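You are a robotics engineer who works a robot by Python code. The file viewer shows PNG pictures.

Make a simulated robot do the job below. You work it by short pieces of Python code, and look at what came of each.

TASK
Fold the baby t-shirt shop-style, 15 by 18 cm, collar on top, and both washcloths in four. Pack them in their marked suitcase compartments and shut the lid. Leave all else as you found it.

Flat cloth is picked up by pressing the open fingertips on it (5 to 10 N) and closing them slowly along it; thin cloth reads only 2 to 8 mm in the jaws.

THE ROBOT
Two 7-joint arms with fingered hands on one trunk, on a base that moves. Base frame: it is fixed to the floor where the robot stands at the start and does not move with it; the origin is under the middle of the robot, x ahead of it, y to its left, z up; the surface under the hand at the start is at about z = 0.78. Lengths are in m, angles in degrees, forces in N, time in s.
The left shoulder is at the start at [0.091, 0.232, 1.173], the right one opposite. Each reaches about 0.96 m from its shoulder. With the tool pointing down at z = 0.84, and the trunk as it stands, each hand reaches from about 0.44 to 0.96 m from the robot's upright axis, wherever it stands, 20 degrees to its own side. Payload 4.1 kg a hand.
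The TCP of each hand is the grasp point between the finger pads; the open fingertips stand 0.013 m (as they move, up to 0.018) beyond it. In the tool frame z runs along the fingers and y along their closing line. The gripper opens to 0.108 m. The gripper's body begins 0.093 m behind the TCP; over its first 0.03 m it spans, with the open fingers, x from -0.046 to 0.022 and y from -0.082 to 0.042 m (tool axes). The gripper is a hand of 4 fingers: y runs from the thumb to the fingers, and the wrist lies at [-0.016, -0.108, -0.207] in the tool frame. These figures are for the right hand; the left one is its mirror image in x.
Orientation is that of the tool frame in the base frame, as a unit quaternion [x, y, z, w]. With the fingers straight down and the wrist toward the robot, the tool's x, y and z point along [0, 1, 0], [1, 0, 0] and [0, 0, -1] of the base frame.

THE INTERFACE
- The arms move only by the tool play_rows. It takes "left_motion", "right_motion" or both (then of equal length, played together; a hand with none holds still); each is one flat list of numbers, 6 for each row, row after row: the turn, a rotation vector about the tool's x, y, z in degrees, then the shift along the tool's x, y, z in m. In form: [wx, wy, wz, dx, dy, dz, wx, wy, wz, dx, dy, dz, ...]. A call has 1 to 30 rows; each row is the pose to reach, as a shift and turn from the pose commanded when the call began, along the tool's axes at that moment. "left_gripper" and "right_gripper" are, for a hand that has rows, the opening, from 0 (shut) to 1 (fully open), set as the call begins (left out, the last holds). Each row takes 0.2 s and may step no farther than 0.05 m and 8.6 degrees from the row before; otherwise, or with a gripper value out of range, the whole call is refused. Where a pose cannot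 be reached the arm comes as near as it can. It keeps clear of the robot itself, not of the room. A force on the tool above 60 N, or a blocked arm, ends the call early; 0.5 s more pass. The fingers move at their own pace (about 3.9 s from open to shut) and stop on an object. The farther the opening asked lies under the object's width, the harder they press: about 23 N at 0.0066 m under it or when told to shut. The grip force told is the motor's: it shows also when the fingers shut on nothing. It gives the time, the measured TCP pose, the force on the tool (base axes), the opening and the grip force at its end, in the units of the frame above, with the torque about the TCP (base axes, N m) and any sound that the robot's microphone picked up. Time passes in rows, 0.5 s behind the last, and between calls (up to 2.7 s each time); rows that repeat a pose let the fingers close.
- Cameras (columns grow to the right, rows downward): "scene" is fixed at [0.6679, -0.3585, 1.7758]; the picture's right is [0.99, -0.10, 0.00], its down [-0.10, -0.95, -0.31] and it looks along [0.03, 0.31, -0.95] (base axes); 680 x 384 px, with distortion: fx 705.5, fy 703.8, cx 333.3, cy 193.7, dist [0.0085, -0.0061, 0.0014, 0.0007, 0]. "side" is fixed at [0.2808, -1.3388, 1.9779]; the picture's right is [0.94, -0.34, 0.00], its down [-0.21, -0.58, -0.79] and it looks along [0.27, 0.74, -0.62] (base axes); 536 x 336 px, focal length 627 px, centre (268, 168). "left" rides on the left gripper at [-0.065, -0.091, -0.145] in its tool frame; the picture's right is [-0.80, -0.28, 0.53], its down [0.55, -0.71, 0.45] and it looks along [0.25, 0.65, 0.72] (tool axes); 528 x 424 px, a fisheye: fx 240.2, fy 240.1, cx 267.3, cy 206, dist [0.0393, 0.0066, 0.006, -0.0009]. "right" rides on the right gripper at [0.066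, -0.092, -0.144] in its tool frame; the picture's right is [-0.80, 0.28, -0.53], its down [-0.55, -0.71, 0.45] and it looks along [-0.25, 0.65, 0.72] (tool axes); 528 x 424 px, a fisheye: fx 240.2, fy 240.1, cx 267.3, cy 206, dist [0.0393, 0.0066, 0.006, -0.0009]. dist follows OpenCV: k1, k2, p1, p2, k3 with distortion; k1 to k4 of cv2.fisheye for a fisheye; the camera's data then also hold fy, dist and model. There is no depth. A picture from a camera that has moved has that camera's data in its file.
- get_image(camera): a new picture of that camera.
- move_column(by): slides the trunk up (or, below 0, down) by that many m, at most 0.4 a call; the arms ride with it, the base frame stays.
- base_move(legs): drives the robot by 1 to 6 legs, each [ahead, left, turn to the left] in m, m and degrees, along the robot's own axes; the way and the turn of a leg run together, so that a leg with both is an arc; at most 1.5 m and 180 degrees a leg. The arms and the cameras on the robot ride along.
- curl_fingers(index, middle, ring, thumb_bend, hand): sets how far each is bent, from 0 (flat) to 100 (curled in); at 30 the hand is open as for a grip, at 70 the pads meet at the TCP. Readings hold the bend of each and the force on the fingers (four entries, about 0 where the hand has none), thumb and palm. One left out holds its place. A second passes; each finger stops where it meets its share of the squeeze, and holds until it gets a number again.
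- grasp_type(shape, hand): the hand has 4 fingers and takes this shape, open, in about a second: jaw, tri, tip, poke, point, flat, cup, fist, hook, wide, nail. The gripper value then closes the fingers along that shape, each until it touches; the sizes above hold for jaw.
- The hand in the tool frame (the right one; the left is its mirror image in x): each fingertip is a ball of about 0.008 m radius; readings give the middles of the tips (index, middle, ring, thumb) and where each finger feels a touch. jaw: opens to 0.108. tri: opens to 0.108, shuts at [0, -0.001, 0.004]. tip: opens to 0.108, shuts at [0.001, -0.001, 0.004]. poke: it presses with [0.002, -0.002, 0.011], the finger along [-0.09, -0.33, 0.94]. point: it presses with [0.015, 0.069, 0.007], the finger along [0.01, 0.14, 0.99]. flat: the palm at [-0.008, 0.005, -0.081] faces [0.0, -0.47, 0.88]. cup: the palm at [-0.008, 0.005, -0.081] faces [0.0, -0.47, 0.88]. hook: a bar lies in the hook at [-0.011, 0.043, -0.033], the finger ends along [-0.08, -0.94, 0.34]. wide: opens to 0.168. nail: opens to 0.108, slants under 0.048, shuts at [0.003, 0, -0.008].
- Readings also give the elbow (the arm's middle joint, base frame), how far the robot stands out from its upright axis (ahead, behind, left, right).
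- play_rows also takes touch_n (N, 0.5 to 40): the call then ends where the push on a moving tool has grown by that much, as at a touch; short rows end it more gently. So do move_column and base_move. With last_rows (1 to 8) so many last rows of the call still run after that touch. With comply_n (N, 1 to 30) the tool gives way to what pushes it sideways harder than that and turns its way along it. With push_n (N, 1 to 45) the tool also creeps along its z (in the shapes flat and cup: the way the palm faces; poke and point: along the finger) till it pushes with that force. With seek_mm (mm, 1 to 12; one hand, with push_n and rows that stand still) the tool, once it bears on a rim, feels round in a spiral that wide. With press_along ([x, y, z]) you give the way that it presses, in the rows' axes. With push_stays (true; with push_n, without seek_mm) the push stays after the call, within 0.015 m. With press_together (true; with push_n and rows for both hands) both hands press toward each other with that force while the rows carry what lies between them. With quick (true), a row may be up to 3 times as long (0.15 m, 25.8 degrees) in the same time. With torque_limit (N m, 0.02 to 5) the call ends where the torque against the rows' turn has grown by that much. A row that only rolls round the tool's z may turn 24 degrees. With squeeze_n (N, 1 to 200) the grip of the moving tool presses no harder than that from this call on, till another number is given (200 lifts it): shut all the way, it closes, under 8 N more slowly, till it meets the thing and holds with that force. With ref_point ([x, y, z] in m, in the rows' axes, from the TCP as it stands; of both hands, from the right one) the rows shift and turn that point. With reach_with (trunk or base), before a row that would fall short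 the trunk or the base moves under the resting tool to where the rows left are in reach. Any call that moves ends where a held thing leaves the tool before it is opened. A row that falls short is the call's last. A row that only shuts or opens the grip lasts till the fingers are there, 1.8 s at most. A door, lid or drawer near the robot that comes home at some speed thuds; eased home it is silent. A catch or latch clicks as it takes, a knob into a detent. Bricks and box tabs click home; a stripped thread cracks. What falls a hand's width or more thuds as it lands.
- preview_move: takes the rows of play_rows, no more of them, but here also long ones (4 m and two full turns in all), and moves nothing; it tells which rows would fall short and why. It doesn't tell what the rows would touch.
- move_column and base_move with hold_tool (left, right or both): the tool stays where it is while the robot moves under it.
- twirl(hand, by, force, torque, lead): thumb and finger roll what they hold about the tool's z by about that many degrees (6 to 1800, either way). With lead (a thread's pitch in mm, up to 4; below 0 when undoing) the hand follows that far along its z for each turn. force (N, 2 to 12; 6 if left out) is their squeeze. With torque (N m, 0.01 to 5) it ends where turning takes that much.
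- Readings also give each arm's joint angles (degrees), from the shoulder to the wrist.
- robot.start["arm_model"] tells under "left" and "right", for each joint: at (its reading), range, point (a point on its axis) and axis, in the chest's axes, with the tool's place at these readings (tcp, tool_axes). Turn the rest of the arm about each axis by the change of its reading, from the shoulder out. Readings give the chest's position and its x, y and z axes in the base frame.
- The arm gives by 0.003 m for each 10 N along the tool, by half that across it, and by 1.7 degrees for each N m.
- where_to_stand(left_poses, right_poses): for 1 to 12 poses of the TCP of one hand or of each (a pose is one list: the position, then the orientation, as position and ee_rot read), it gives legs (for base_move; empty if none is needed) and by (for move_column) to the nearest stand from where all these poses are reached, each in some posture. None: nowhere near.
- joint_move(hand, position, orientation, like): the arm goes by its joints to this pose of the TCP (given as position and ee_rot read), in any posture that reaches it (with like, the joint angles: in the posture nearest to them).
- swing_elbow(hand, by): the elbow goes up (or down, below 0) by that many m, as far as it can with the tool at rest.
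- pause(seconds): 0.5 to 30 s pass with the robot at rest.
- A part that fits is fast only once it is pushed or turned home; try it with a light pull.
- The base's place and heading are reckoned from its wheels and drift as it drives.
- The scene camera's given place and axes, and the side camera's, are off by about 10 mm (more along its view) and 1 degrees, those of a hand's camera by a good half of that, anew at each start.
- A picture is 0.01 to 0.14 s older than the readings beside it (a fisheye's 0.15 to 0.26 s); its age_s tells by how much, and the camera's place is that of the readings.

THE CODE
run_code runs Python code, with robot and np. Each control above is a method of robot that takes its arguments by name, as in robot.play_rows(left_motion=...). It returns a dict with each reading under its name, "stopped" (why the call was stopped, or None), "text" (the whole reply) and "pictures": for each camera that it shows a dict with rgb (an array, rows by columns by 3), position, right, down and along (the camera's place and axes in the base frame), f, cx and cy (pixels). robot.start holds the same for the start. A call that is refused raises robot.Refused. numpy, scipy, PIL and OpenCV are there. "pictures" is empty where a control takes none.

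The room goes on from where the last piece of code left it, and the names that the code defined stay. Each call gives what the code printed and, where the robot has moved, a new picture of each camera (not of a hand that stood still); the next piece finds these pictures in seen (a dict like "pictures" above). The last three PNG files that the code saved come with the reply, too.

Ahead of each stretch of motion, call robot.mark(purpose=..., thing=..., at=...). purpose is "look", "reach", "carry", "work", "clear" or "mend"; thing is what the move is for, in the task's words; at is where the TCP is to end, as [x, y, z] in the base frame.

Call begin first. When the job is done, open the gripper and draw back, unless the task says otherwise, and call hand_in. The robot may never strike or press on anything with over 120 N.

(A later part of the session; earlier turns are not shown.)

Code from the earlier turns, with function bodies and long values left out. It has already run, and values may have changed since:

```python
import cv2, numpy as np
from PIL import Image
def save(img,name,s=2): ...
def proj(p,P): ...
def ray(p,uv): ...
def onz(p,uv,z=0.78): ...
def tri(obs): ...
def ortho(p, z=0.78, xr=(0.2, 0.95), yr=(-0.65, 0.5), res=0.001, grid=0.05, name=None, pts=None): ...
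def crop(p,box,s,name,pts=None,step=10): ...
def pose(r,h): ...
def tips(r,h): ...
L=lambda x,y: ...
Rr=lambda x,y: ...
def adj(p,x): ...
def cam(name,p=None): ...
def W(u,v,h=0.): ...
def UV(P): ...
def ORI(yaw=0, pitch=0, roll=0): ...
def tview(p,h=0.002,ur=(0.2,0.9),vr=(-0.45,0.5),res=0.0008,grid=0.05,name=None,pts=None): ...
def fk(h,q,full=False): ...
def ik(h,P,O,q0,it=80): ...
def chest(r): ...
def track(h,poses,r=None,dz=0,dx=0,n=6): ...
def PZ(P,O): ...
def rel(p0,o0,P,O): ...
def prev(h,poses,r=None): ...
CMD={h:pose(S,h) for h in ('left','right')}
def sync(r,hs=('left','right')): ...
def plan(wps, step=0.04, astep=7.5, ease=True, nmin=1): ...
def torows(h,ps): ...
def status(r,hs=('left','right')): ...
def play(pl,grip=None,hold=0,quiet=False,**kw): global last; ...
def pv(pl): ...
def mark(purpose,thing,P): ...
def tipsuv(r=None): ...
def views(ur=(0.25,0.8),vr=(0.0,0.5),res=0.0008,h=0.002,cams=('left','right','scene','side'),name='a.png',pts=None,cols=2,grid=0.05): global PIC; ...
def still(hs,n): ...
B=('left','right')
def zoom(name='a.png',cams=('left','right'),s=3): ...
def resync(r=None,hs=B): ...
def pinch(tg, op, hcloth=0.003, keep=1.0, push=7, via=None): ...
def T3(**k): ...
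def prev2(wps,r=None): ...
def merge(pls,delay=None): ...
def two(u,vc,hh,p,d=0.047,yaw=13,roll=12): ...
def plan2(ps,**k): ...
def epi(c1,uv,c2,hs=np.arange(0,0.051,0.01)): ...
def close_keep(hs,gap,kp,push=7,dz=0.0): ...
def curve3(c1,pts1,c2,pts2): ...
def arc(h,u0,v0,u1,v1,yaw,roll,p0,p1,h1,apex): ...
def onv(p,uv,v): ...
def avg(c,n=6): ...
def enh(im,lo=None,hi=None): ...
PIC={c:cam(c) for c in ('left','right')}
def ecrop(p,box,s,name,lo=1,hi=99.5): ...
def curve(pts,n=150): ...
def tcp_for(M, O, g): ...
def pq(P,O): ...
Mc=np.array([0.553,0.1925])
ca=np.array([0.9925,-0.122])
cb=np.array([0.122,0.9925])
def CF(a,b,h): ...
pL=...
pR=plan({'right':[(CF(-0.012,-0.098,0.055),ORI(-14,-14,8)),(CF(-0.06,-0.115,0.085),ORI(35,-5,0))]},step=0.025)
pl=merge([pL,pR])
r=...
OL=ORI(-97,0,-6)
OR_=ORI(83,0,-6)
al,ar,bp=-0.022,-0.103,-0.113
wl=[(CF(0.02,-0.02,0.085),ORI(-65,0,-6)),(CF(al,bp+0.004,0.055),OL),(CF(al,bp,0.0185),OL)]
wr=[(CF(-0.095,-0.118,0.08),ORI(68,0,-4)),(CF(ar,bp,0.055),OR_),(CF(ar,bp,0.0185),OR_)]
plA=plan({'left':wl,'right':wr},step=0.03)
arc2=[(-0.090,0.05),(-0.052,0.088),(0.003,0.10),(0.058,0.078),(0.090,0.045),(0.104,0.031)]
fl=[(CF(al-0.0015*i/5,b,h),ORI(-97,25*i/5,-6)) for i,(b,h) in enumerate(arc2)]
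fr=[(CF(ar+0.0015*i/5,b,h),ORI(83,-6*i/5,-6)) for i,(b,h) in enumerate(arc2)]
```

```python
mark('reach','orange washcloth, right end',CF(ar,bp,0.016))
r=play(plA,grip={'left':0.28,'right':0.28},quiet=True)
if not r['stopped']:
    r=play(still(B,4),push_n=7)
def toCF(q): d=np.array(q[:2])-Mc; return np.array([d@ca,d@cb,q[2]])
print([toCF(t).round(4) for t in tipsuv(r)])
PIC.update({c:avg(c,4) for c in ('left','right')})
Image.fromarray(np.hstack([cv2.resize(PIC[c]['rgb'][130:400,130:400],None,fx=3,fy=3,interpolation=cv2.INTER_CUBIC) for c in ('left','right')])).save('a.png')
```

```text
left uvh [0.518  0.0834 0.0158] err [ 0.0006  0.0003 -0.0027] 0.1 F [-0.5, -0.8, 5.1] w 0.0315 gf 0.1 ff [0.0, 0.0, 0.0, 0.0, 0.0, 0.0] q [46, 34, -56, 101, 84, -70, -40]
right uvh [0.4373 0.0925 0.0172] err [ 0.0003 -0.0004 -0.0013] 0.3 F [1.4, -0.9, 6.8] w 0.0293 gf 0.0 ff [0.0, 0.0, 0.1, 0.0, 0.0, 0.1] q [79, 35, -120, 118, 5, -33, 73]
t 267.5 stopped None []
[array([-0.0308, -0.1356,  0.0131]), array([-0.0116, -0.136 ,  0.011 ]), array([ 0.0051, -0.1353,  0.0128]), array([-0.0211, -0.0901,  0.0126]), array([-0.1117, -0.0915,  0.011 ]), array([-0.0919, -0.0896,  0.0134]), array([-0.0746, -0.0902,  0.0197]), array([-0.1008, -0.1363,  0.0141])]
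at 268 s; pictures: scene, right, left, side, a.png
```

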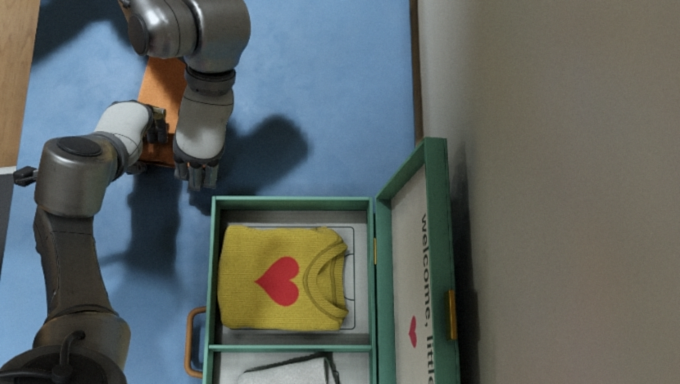

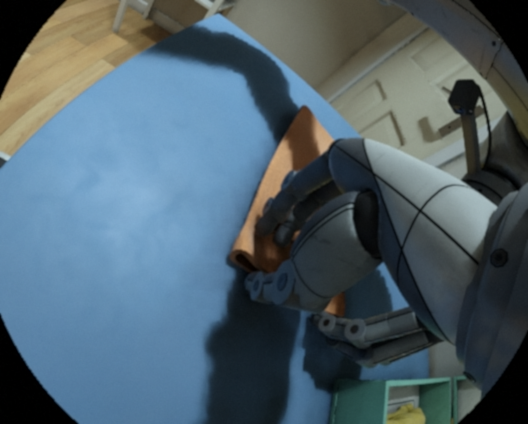

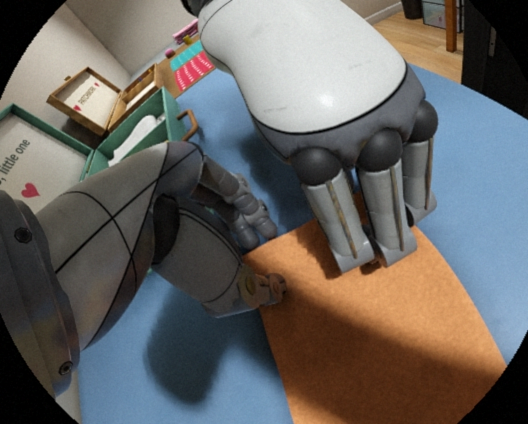

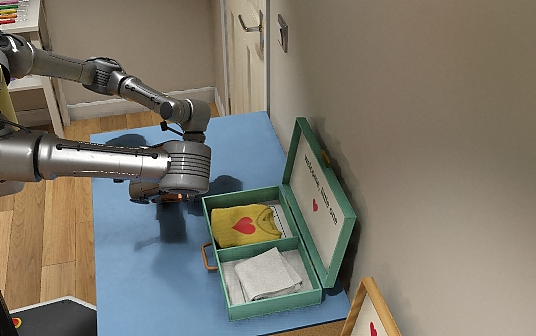

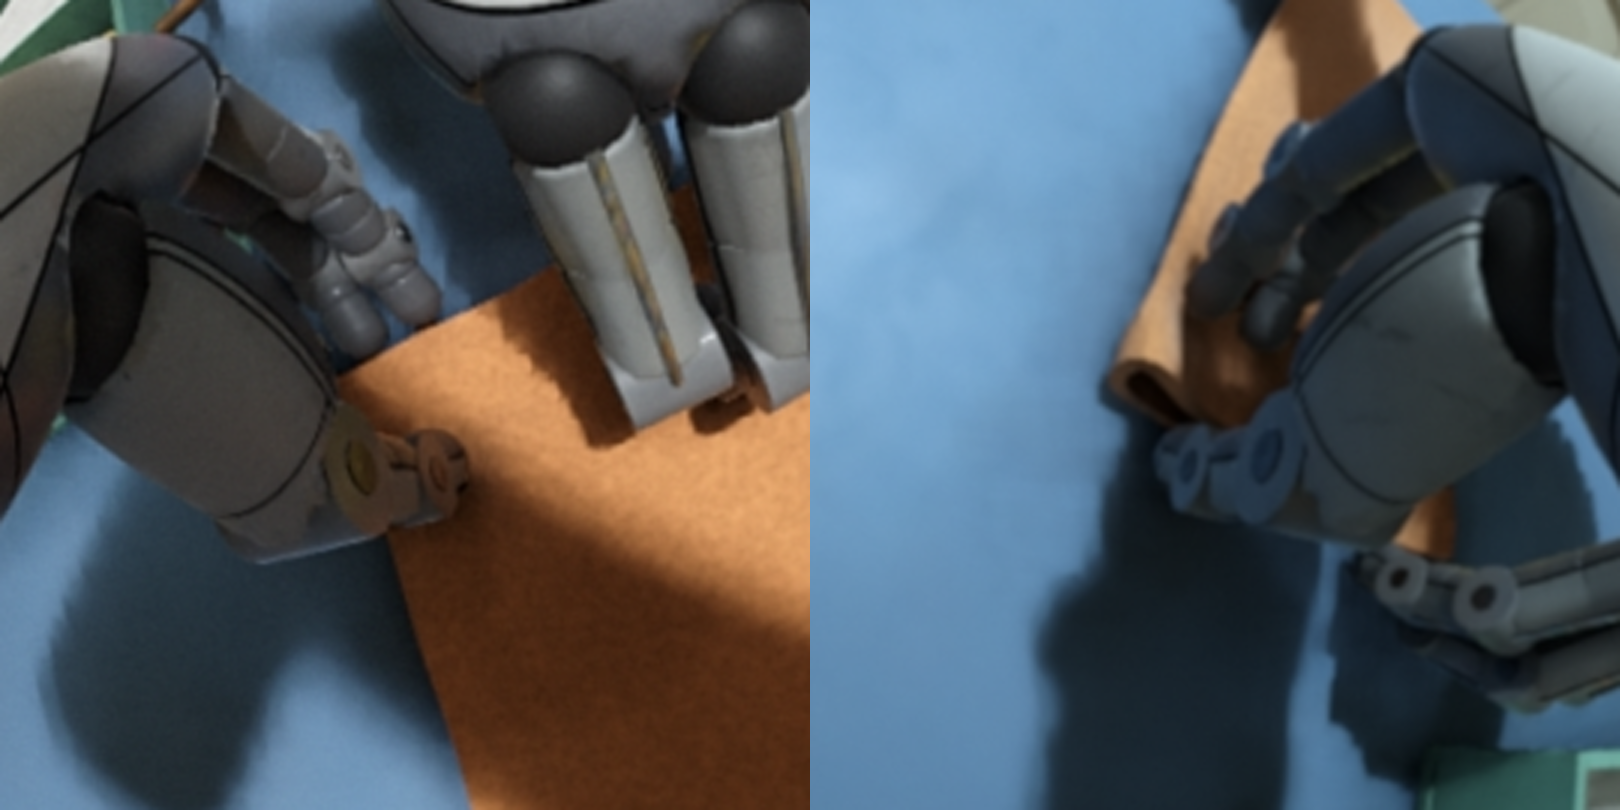

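```python
n=6; pl={}
for h,k,O1 in (('left',1,ORI(-97,-3,-5)),('right',-1,ORI(83,5,-4))):
    gap=0.030; sh=-(gap/2-0.002)*k if k>0 else -(gap/2+0.003)*k
    d_=CMD[h][1].apply([0,sh,0]); d_[2]=0
    pl[h]=[(CMD[h][0]+d_*min(1,(i+1)/n),O1) for i in range(n+2)]
r=play(pl,grip={'left':0,'right':0},push_n=7); resync(r,B)
print([toCF(t).round(4) for t in tipsuv(r)])
mark('work','orange washcloth, second fold',CF(ar,0.108,0.031))
pl=plan({'left':[(CF(al,-0.088,0.052),ORI(-97,0,-6))],'right':[(CF(ar,-0.088,0.052),ORI(83,2,-6))]},step=0.018)
r=play(pl)
PIC.update({c:avg(c,4) for c in ('left','right')})
Image.fromarray(np.hstack([cv2.resize(PIC[c]['rgb'][130:400,130:400],None,fx=3,fy=3,interpolation=cv2.INTER_CUBIC) for c in ('left','right')])).save('a.png')
```

```text
left uvh [0.5176 0.0956 0.0163] err [-0.0014 -0.0002 -0.0022] 0.2 F [-4.7, 0.6, 7.2] w 0.0 gf 22.9 ff [0.0, 0.0, 0.1, 0.1, 0.0, 0.1] q [46, 35, -57, 102, 82, -71, -39]
right uvh [0.4404 0.1107 0.017 ] err [ 0.0012 -0.0002 -0.0015] 0.5 F [2.2, -0.9, 6.6] w 0.0 gf 23.2 ff [0.0, 0.1, 0.1, 0.0, 0.0, 0.0] q [75, 35, -116, 115, 2, -29, 73]
t 269.6 stopped None []
[array([-0.0335, -0.1041,  0.012 ]), array([-0.0141, -0.1067,  0.0106]), array([ 0.0033, -0.1006,  0.0141]), array([-0.0233, -0.0889,  0.0137]), array([-0.1102, -0.0918,  0.0122]), array([-0.0911, -0.092 ,  0.0153]), array([-0.0735, -0.0921,  0.0192]), array([-0.1012, -0.1081,  0.0116])]
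left uvh [0.5199 0.1089 0.0521] err [-0.0004  0.0011  0.0001] 0.4 F [-5.6, -0.3, 0.4] w 0.0 gf 22.8 ff [0.0, 0.0, 0.1, 0.1, 0.1, 0.0] q [47, 38, -53, 105, 88, -72, -39]
right uvh [0.4409 0.1178 0.0521] err [ 0.0009 -0.      0.0001] 0.5 F [5.9, 0.4, -0.4] w 0.0 gf 23.1 ff [0.1, 0.0, 0.0, 0.0, 0.0, 0.0] q [83, 34, -117, 120, 8, -34, 73]
t 270.8 stopped None []
at 271 s; pictures: scene, right, left, side, a.png
```

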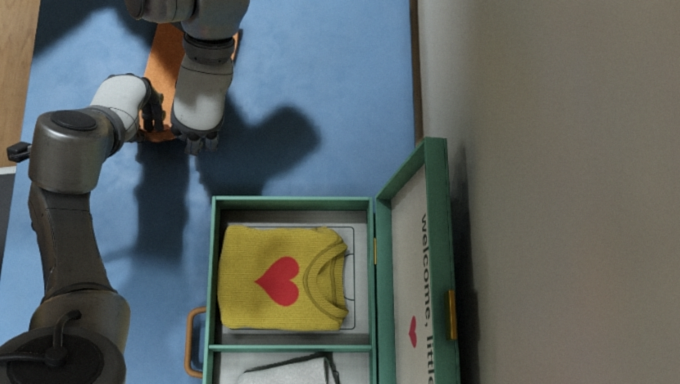

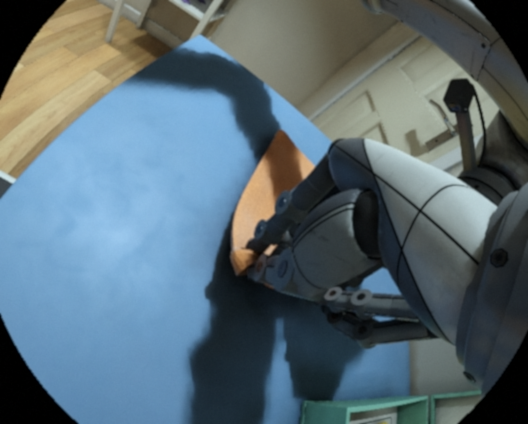

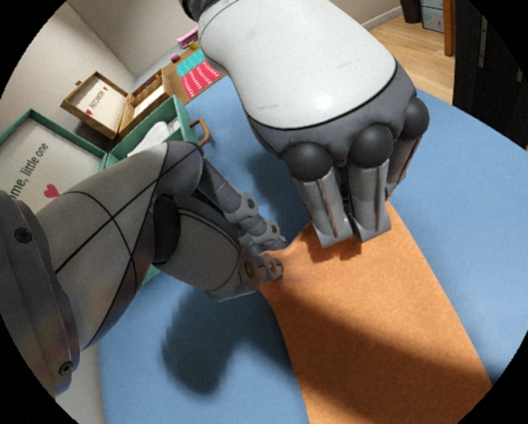

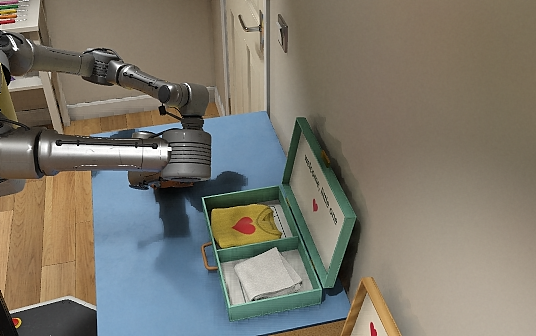

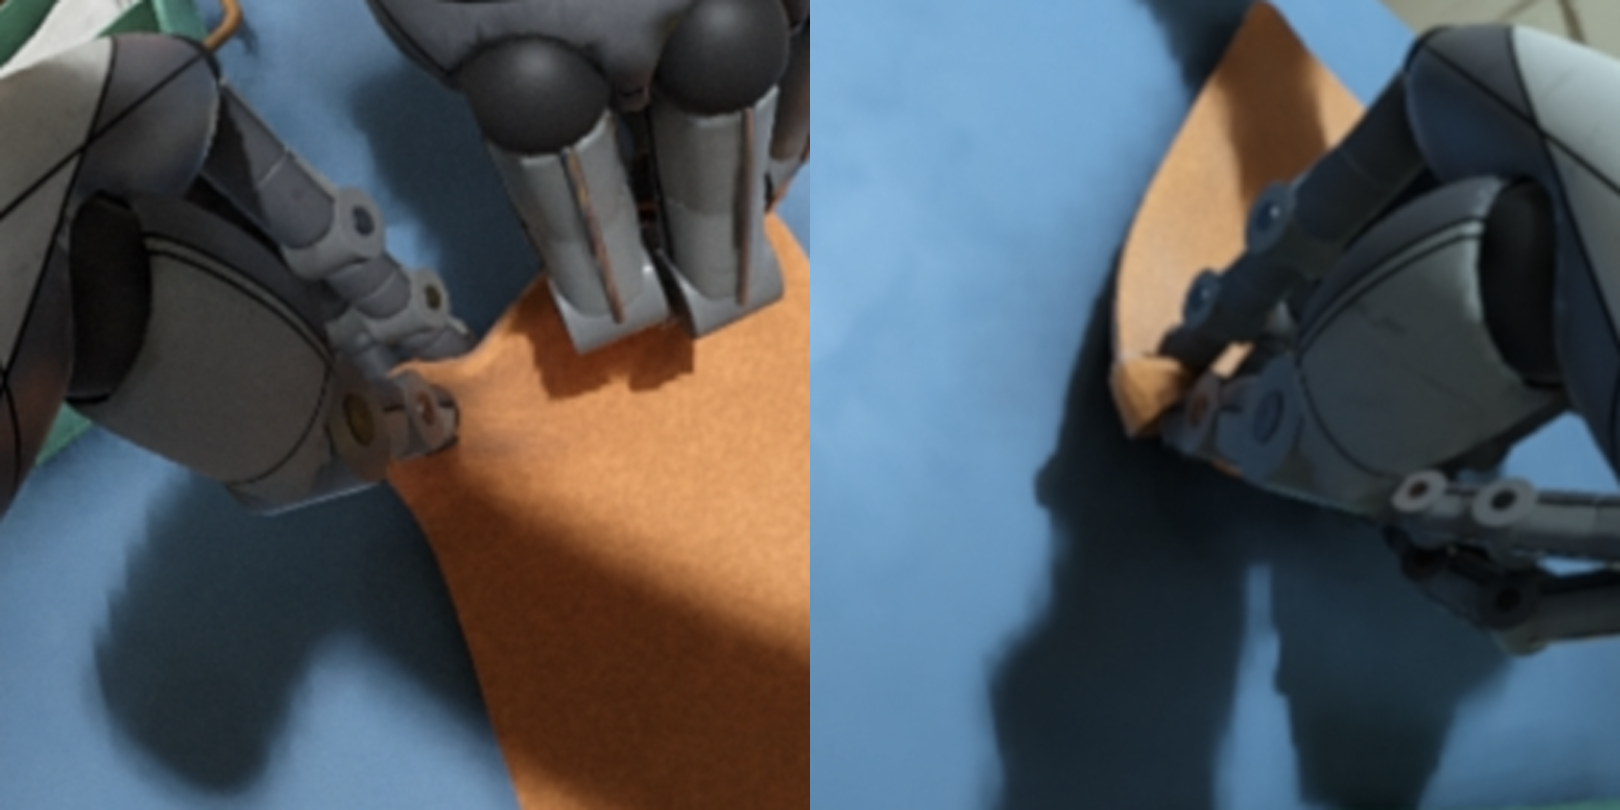

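```python
PIC.update({c:avg(c,6) for c in ('scene','side')})
crop(PIC['scene'],(110,80,260,190),7,'a.png'); crop(PIC['side'],(125,160,225,215),10,'b.png')
```

```text
at 271 s; pictures: a.png, b.png
```

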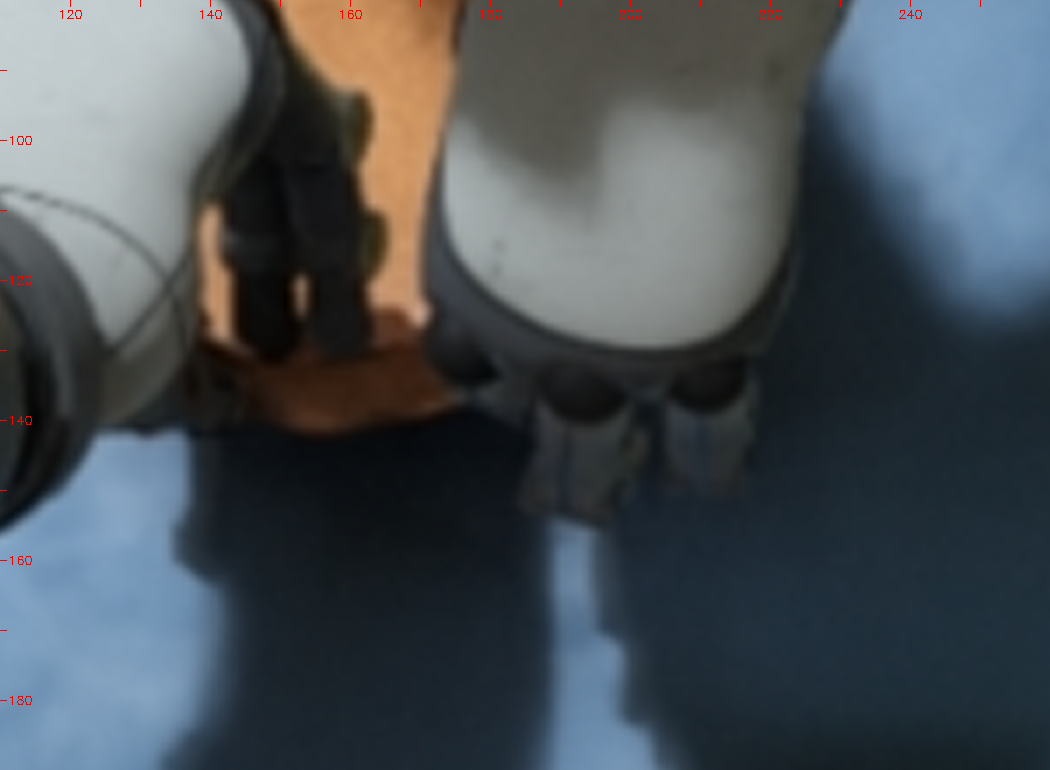

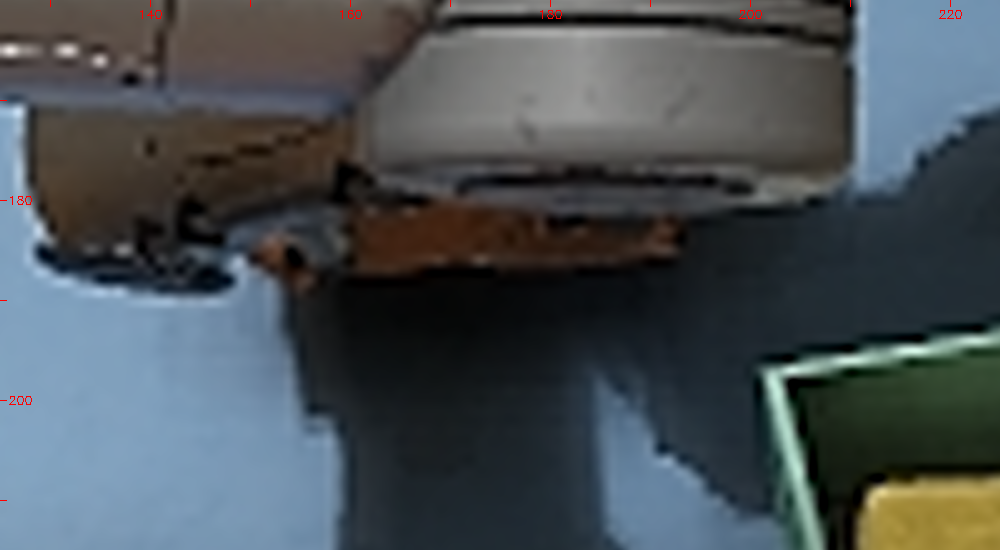

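```python
arc2=[(-0.052,0.088),(0.003,0.10),(0.058,0.078),(0.092,0.046),(0.107,0.032)]
fl=[(CF(al-0.002,b,h),ORI(-97,25*(i+1)/5,-6)) for i,(b,h) in enumerate(arc2)]
fr=[(CF(ar+0.003,b,h),ORI(83,2-10*(i+1)/5,-6)) for i,(b,h) in enumerate(arc2)]
pl=plan({'left':fl,'right':fr},step=0.024)
if pv(pl):
    r=play(pl)
    PIC.update({c:avg(c,2) for c in ('left','right','scene','side')})
    views((0.38,0.64),(0.14,0.40),res=0.0005,h=0.012,name='a.png')
    Image.fromarray(np.hstack([cv2.resize(PIC[c]['rgb'],None,fx=1.7,fy=1.7,interpolation=cv2.INTER_CUBIC) for c in ('left','right')])).save('b.png')
```

```text
11 rows: every row is in reach
left uvh [0.5436 0.303  0.0326] err [0.0015 0.0012 0.0006] 0.5 F [-2.4, -1.1, 0.3] w 0.0 gf 22.7 ff [0.1, 0.1, 0.0, 0.0, 0.0, 0.0] q [37, 45, -32, 74, 118, -87, -82]
right uvh [0.4662 0.3111 0.0319] err [-0.0006  0.0003 -0.0001] 0.1 F [3.4, -1.5, 0.1] w 0.0 gf 22.9 ff [0.0, 0.0, 0.0, 0.0, 0.0, 0.0] q [102, -1, -122, 88, 49, -21, 69]
t 273.6 stopped None []
at 274 s; pictures: scene, right, left, side, a.png, b.png
```

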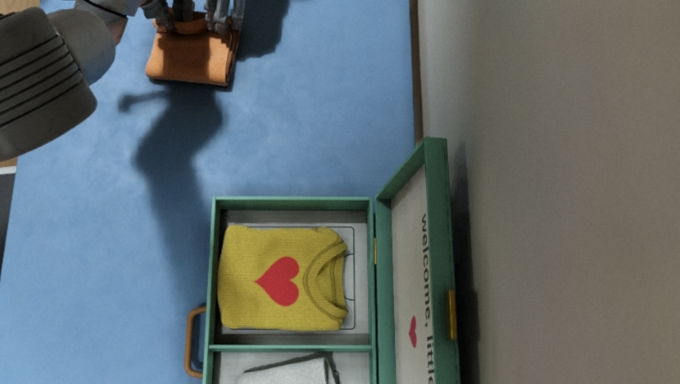

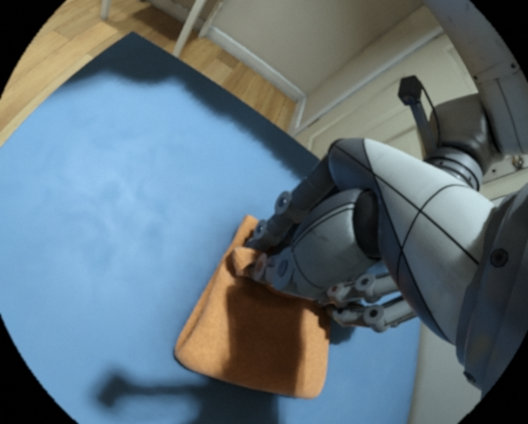

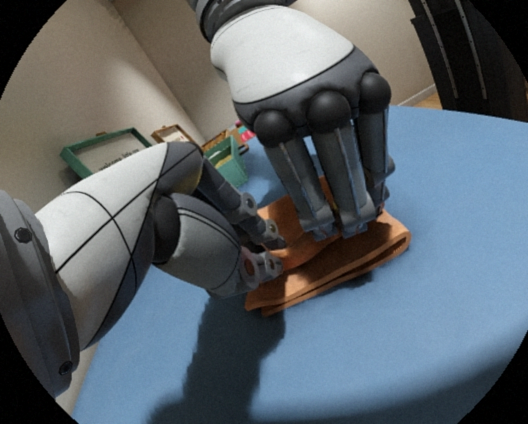

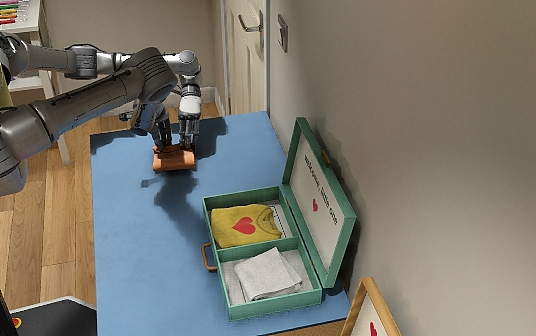

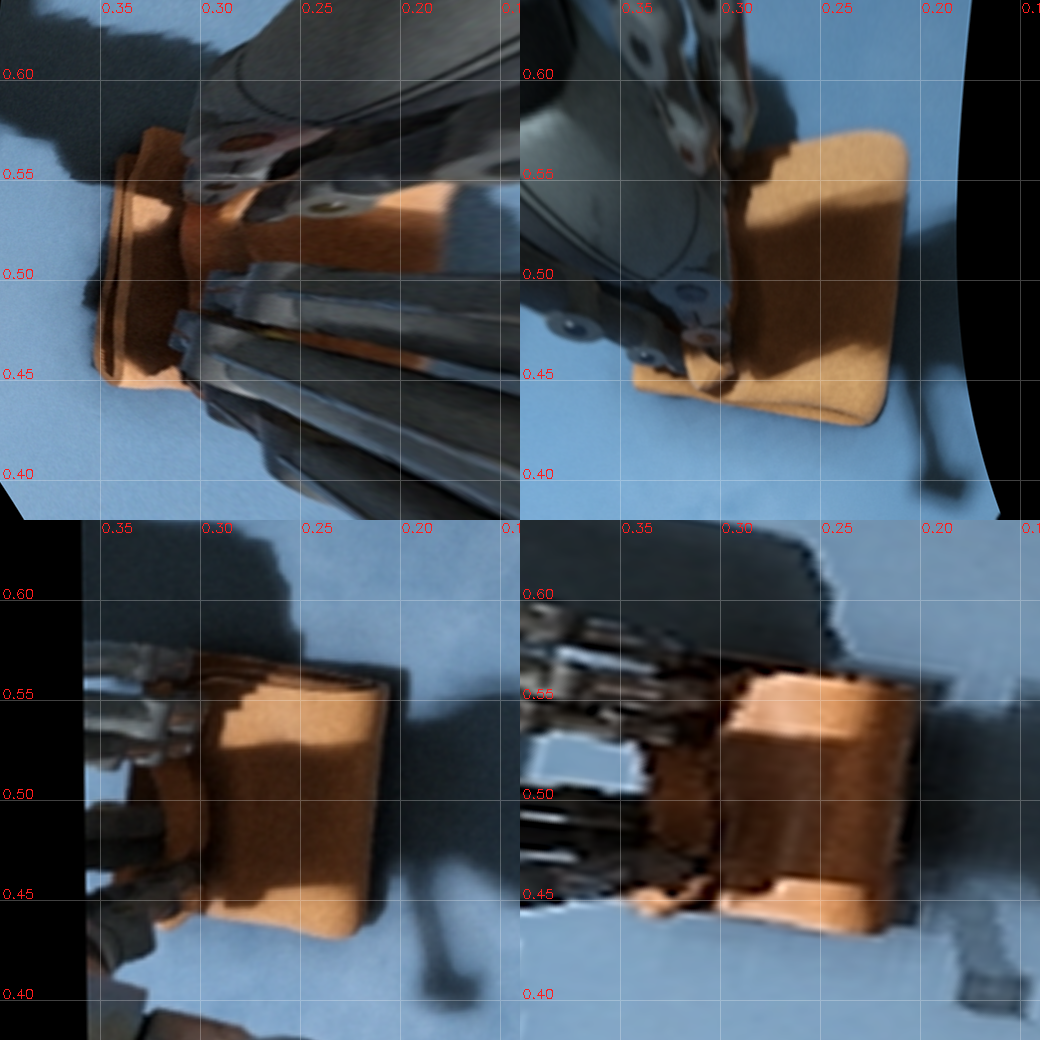

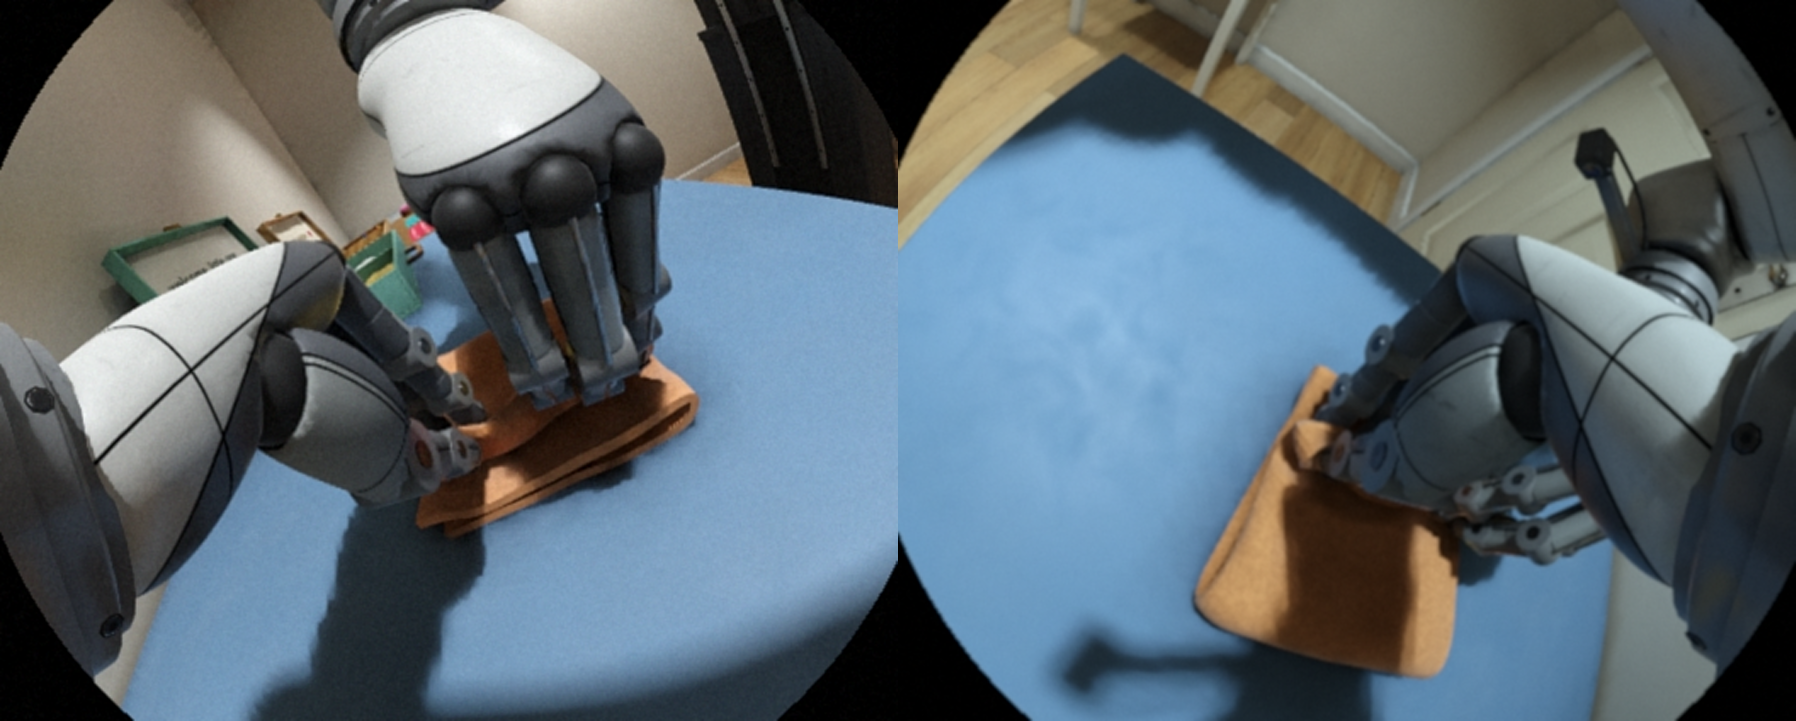

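```python
mark('clear','orange washcloth, second fold',CF(ar,0.16,0.05))
wl=[(CF(al-0.002,0.116,0.031),ORI(-97,18,-5))]; wr=[(CF(ar+0.003,0.116,0.031),ORI(83,-4,-5))]
r=play(plan({'left':wl,'right':wr},nmin=4),grip={'left':0.24,'right':0.24})
PIC.update({c:avg(c,4) for c in ('left','right','scene','side')})
print([toCF(t).round(4) for t in tipsuv(r)])
crop(PIC['left'],(220,170,430,330),5,'a.png'); crop(PIC['right'],(160,180,370,410),4,'b.png'); crop(PIC['scene'],(130,0,260,100),7,'c.png')
```

```text
left uvh [0.5441 0.3111 0.0312] err [0.0009 0.0004 0.0002] 0.3 F [-1.5, 0.1, 0.3] w 0.0265 gf 0.1 ff [0.0, 0.1, 0.0, 0.1, 0.1, 0.0] q [38, 48, -36, 80, 114, -83, -79]
right uvh [0.4676 0.3198 0.0307] err [-0.0003  0.     -0.0003] 0.3 F [1.3, -1.6, 0.5] w 0.0243 gf 0.0 ff [0.0, 0.0, 0.1, 0.0, 0.0, 0.1] q [97, 1, -119, 87, 42, -22, 70]
t 275.5 stopped None []
[array([-0.0314,  0.0954,  0.0343]), array([-0.013 ,  0.0956,  0.0329]), array([0.0046, 0.0972, 0.0358]), array([-0.022 ,  0.1354,  0.0219]), array([-0.1083,  0.1362,  0.023 ]), array([-0.0902,  0.1376,  0.0246]), array([-0.072 ,  0.1372,  0.0325]), array([-0.0988,  0.0949,  0.0297])]
at 276 s; pictures: scene, right, left, side, a.png, b.png, c.png
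```

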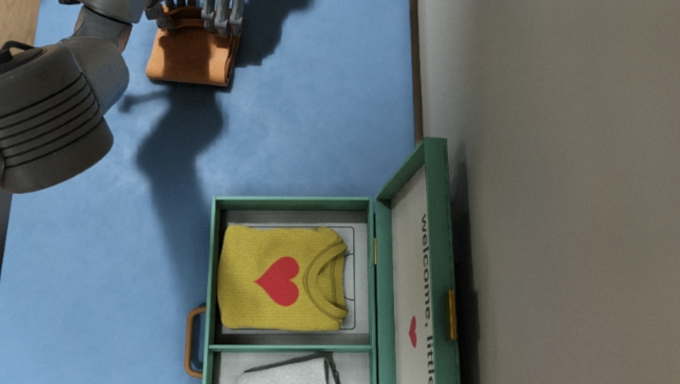

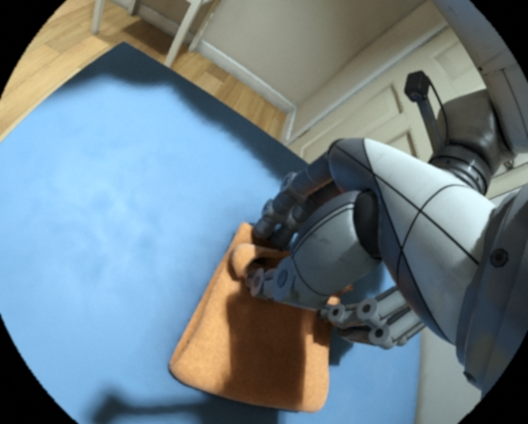

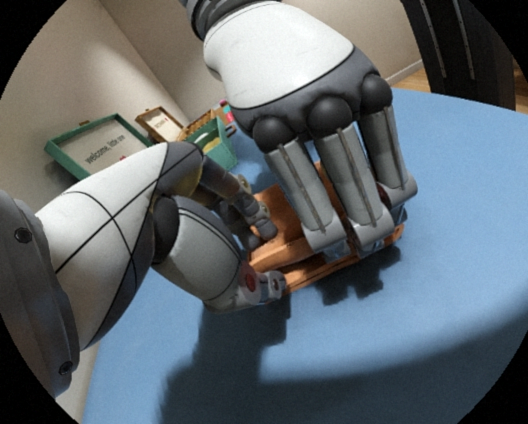

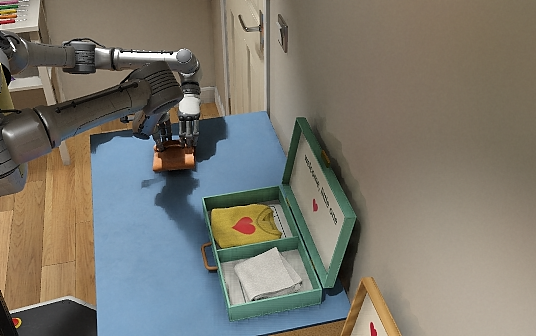

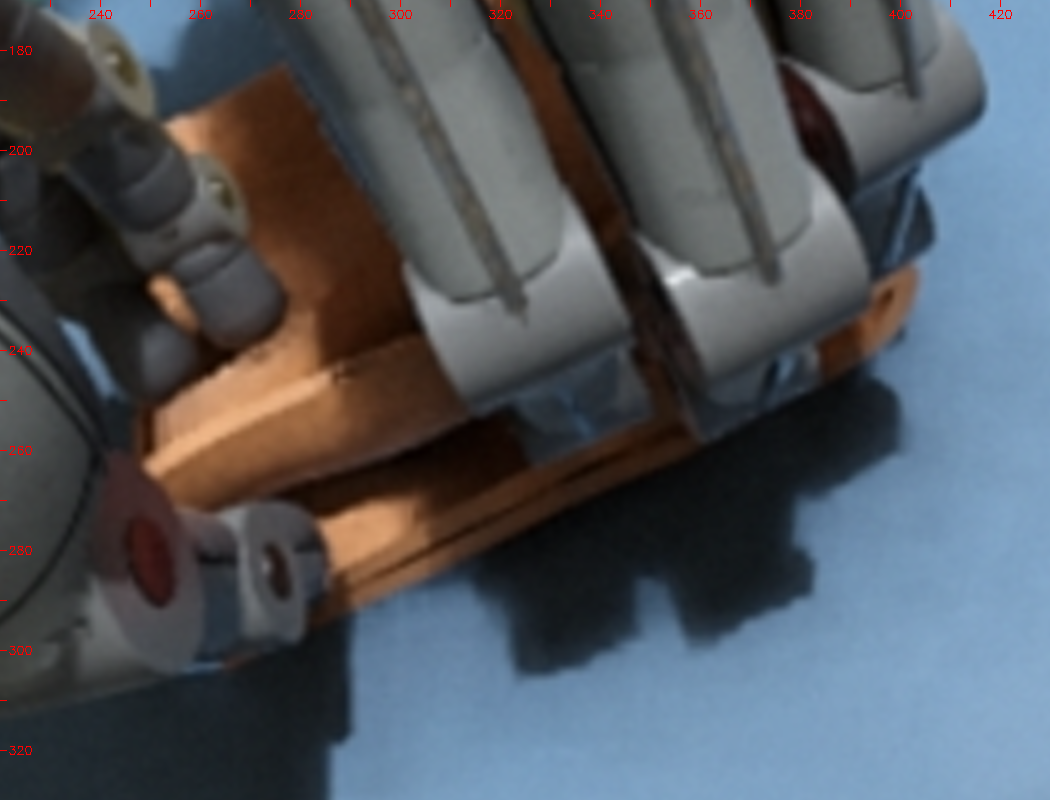

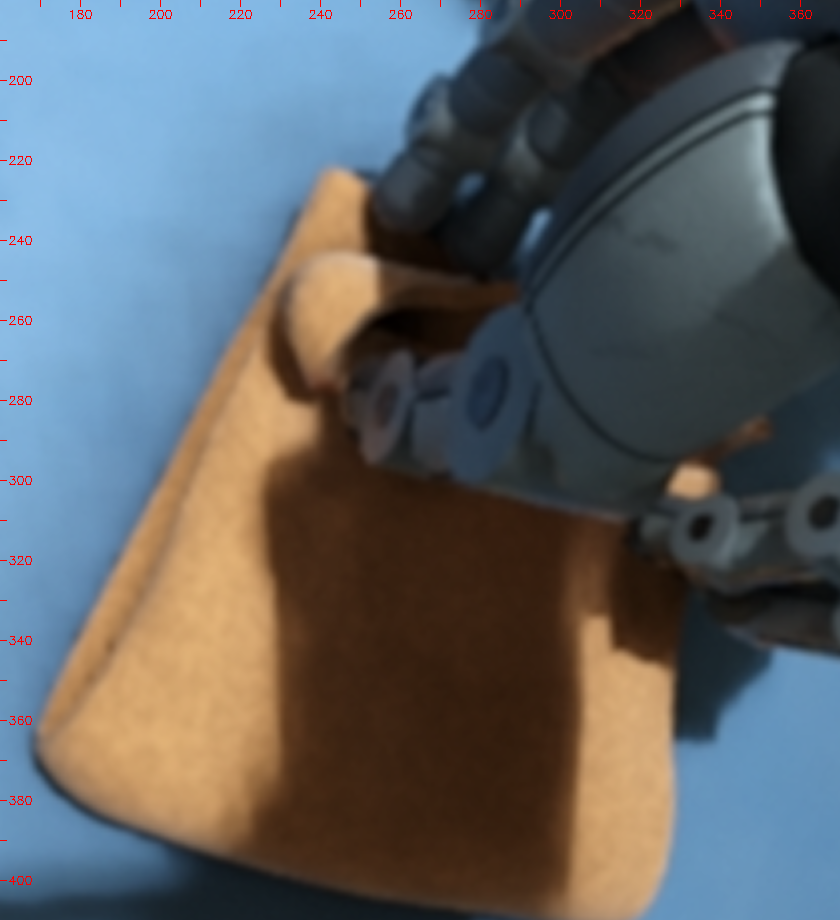

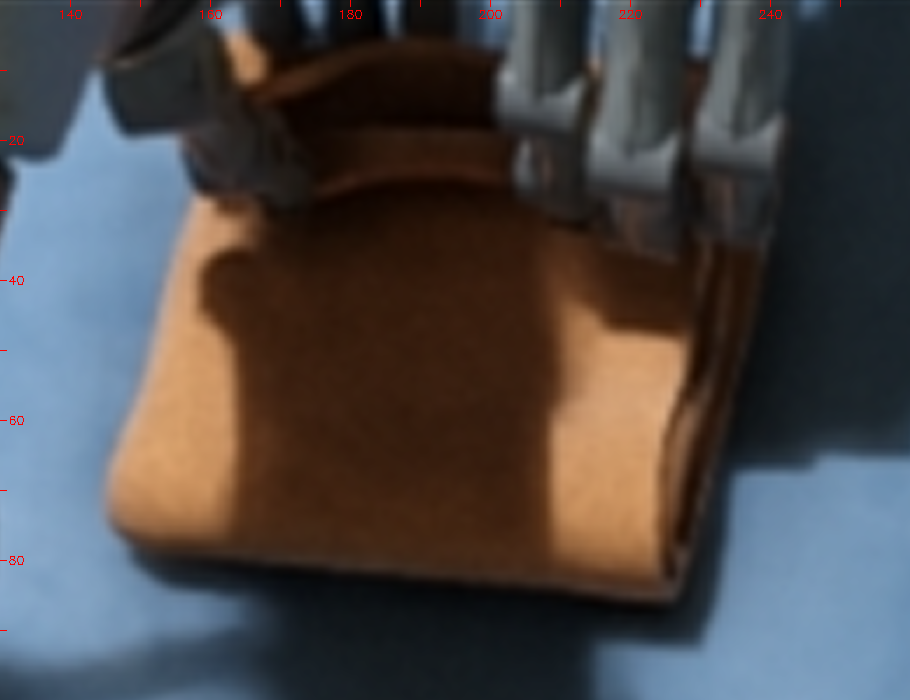

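```python
wl=[(CF(al-0.002,0.135,0.028),ORI(-97,14,-4)),(CF(al-0.002,0.162,0.028),ORI(-97,14,-4)),(CF(al+0.01,0.175,0.07),ORI(-90,14,-6))]
wr=[(CF(ar+0.003,0.135,0.029),ORI(83,-1,-4)),(CF(ar+0.003,0.162,0.029),ORI(83,2,-4)),(CF(ar+0.003,0.160,0.07),ORI(83,4,-4))]
pl=plan({'left':wl,'right':wr},step=0.016)
if pv(pl):
    mark('work','orange washcloth, smooth the end',CF(ar,0.162,0.029))
    r=play(pl)
    PIC.update({c:avg(c,2) for c in ('left','right','scene','side')})
    views((0.38,0.64),(0.14,0.40),res=0.0005,h=0.014,name='a.png')
    Image.fromarray(np.hstack([cv2.resize(PIC[c]['rgb'],None,fx=1.7,fy=1.7,interpolation=cv2.INTER_CUBIC) for c in ('left','right')])).save('b.png')
```

```text
7 rows: every row is in reach
left uvh [0.5637 0.3679 0.0709] err [0.0013 0.0001 0.0009] 0.4 F [-0.9, 0.4, -0.4] w 0.0265 gf 0.1 ff [0.0, 0.1, 0.0, 0.1, 0.0, 0.0] q [40, 53, -33, 78, 114, -85, -74]
right uvh [0.4732 0.3636 0.0692] err [-0.0001  0.0001 -0.0008] 0.2 F [0.7, 0.0, -0.8] w 0.0247 gf 0.2 ff [0.0, 0.1, 0.0, 0.0, 0.0, 0.1] q [93, 3, -111, 85, 40, -22, 65]
t 277.4 stopped None []
at 277 s; pictures: scene, right, left, side, a.png, b.png
```

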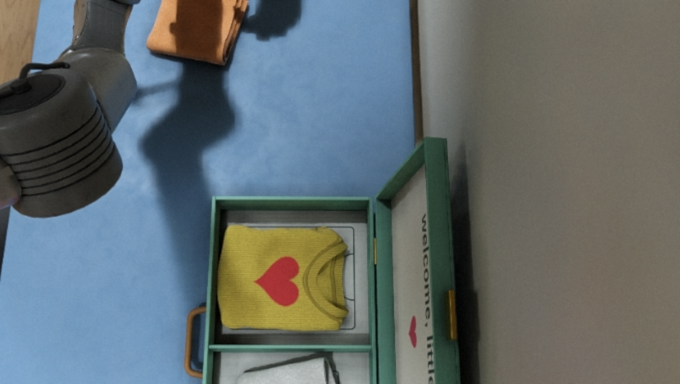

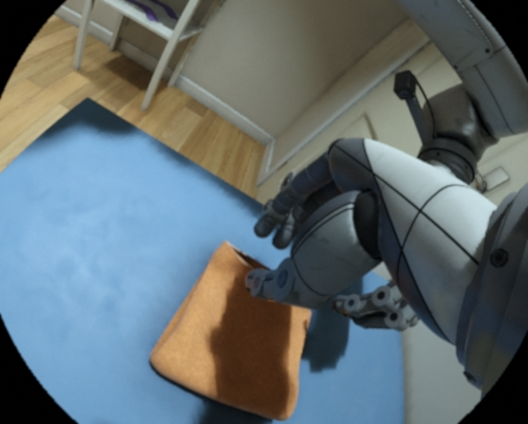

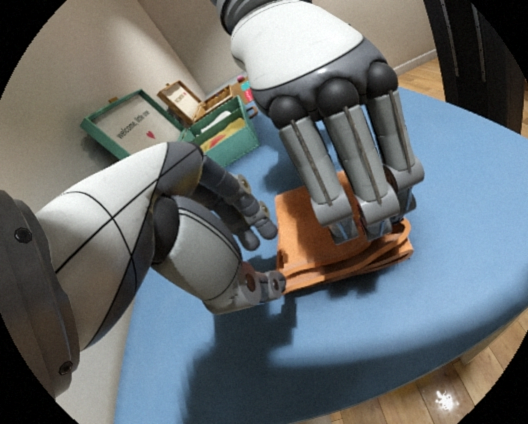

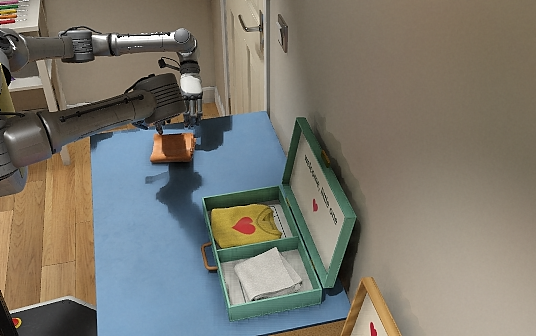

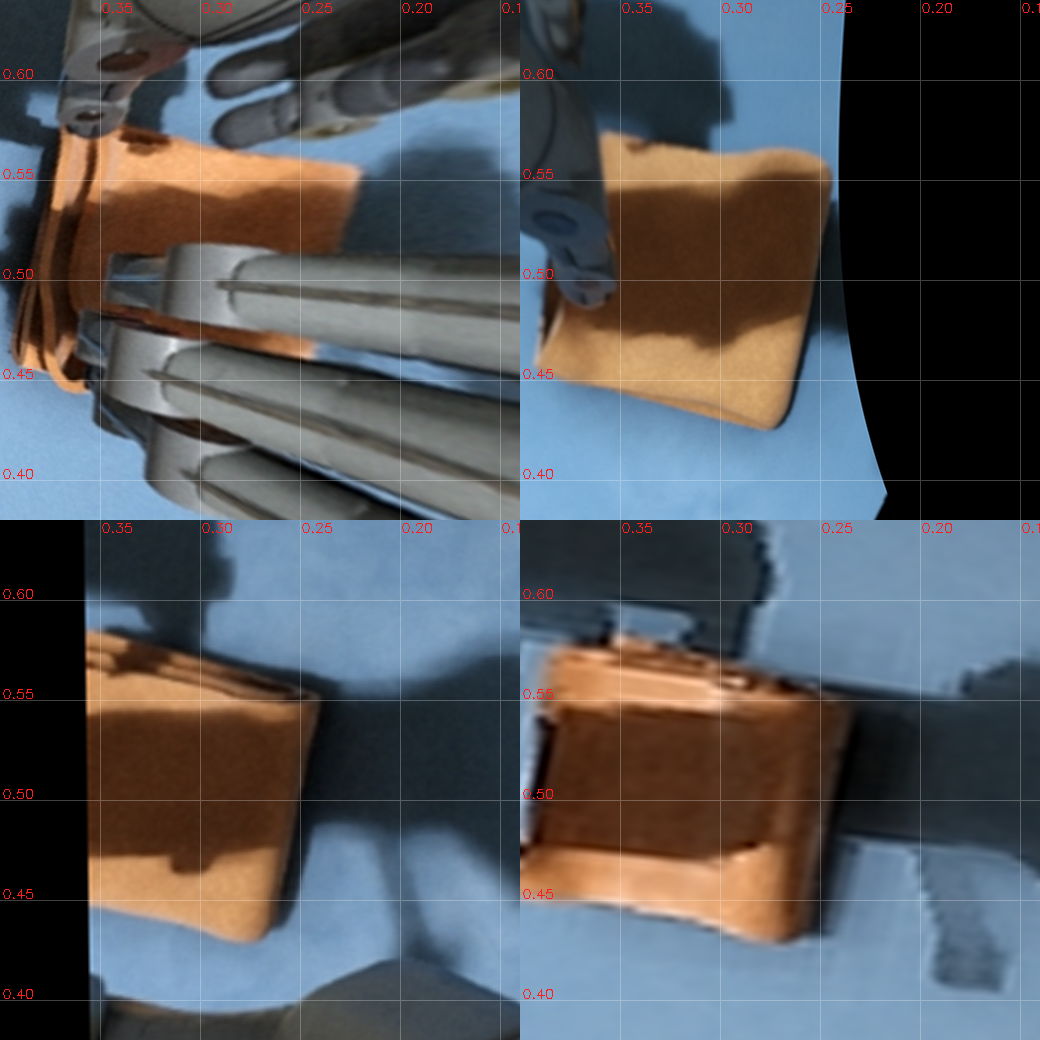

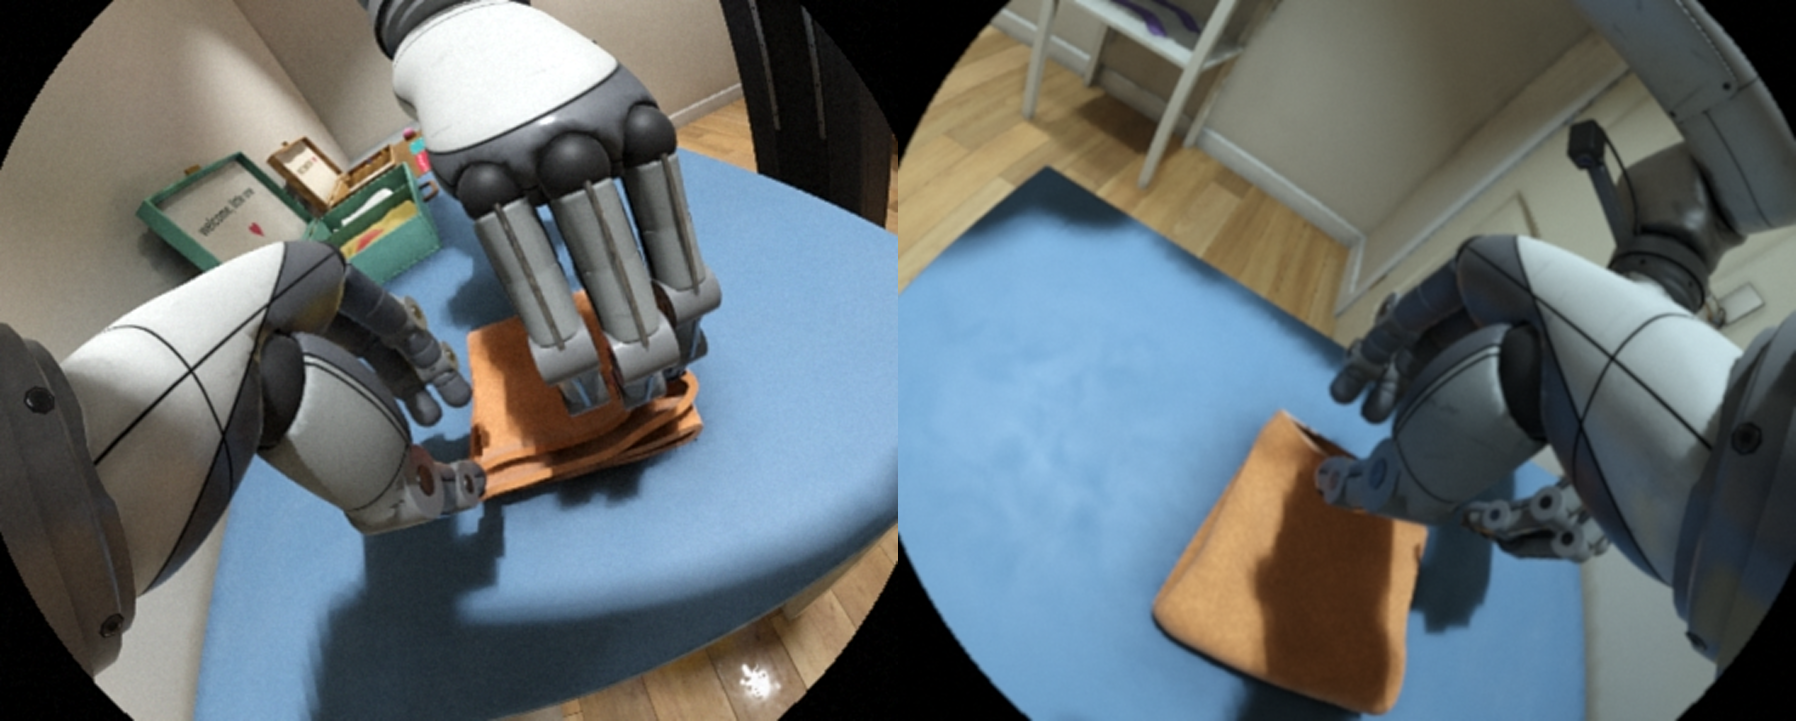

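```python
PIC.update({c:avg(c,8) for c in ('left','right','scene','side')})
crop(PIC['left'],(260,170,430,310),6,'a.png'); crop(PIC['right'],(135,220,330,424),5,'b.png'); crop(PIC['side'],(140,120,210,175),13,'c.png')
print('near-left top corner');T3(left=(408,224),right=(226,242))
print('crease far');T3(right=(289,417),scene=(223,66),side=(193,161))
print('crease near');T3(right=(150,360),scene=(147,47),side=(151,161))
```

```text
near-left top corner
[0.4517 0.3793 0.0332] [[1.3, -0.1], [0.8, 1.0]]
crease far
[0.5561 0.2426 0.0103] [[-5.7, 4.0], [3.7, -1.5], [-0.8, -0.9]]
crease near
[0.4298 0.2737 0.0064] [[2.4, 0.2], [0.4, 0.4], [-0.7, 0.1]]
at 277 s; pictures: a.png, b.png, c.png
```

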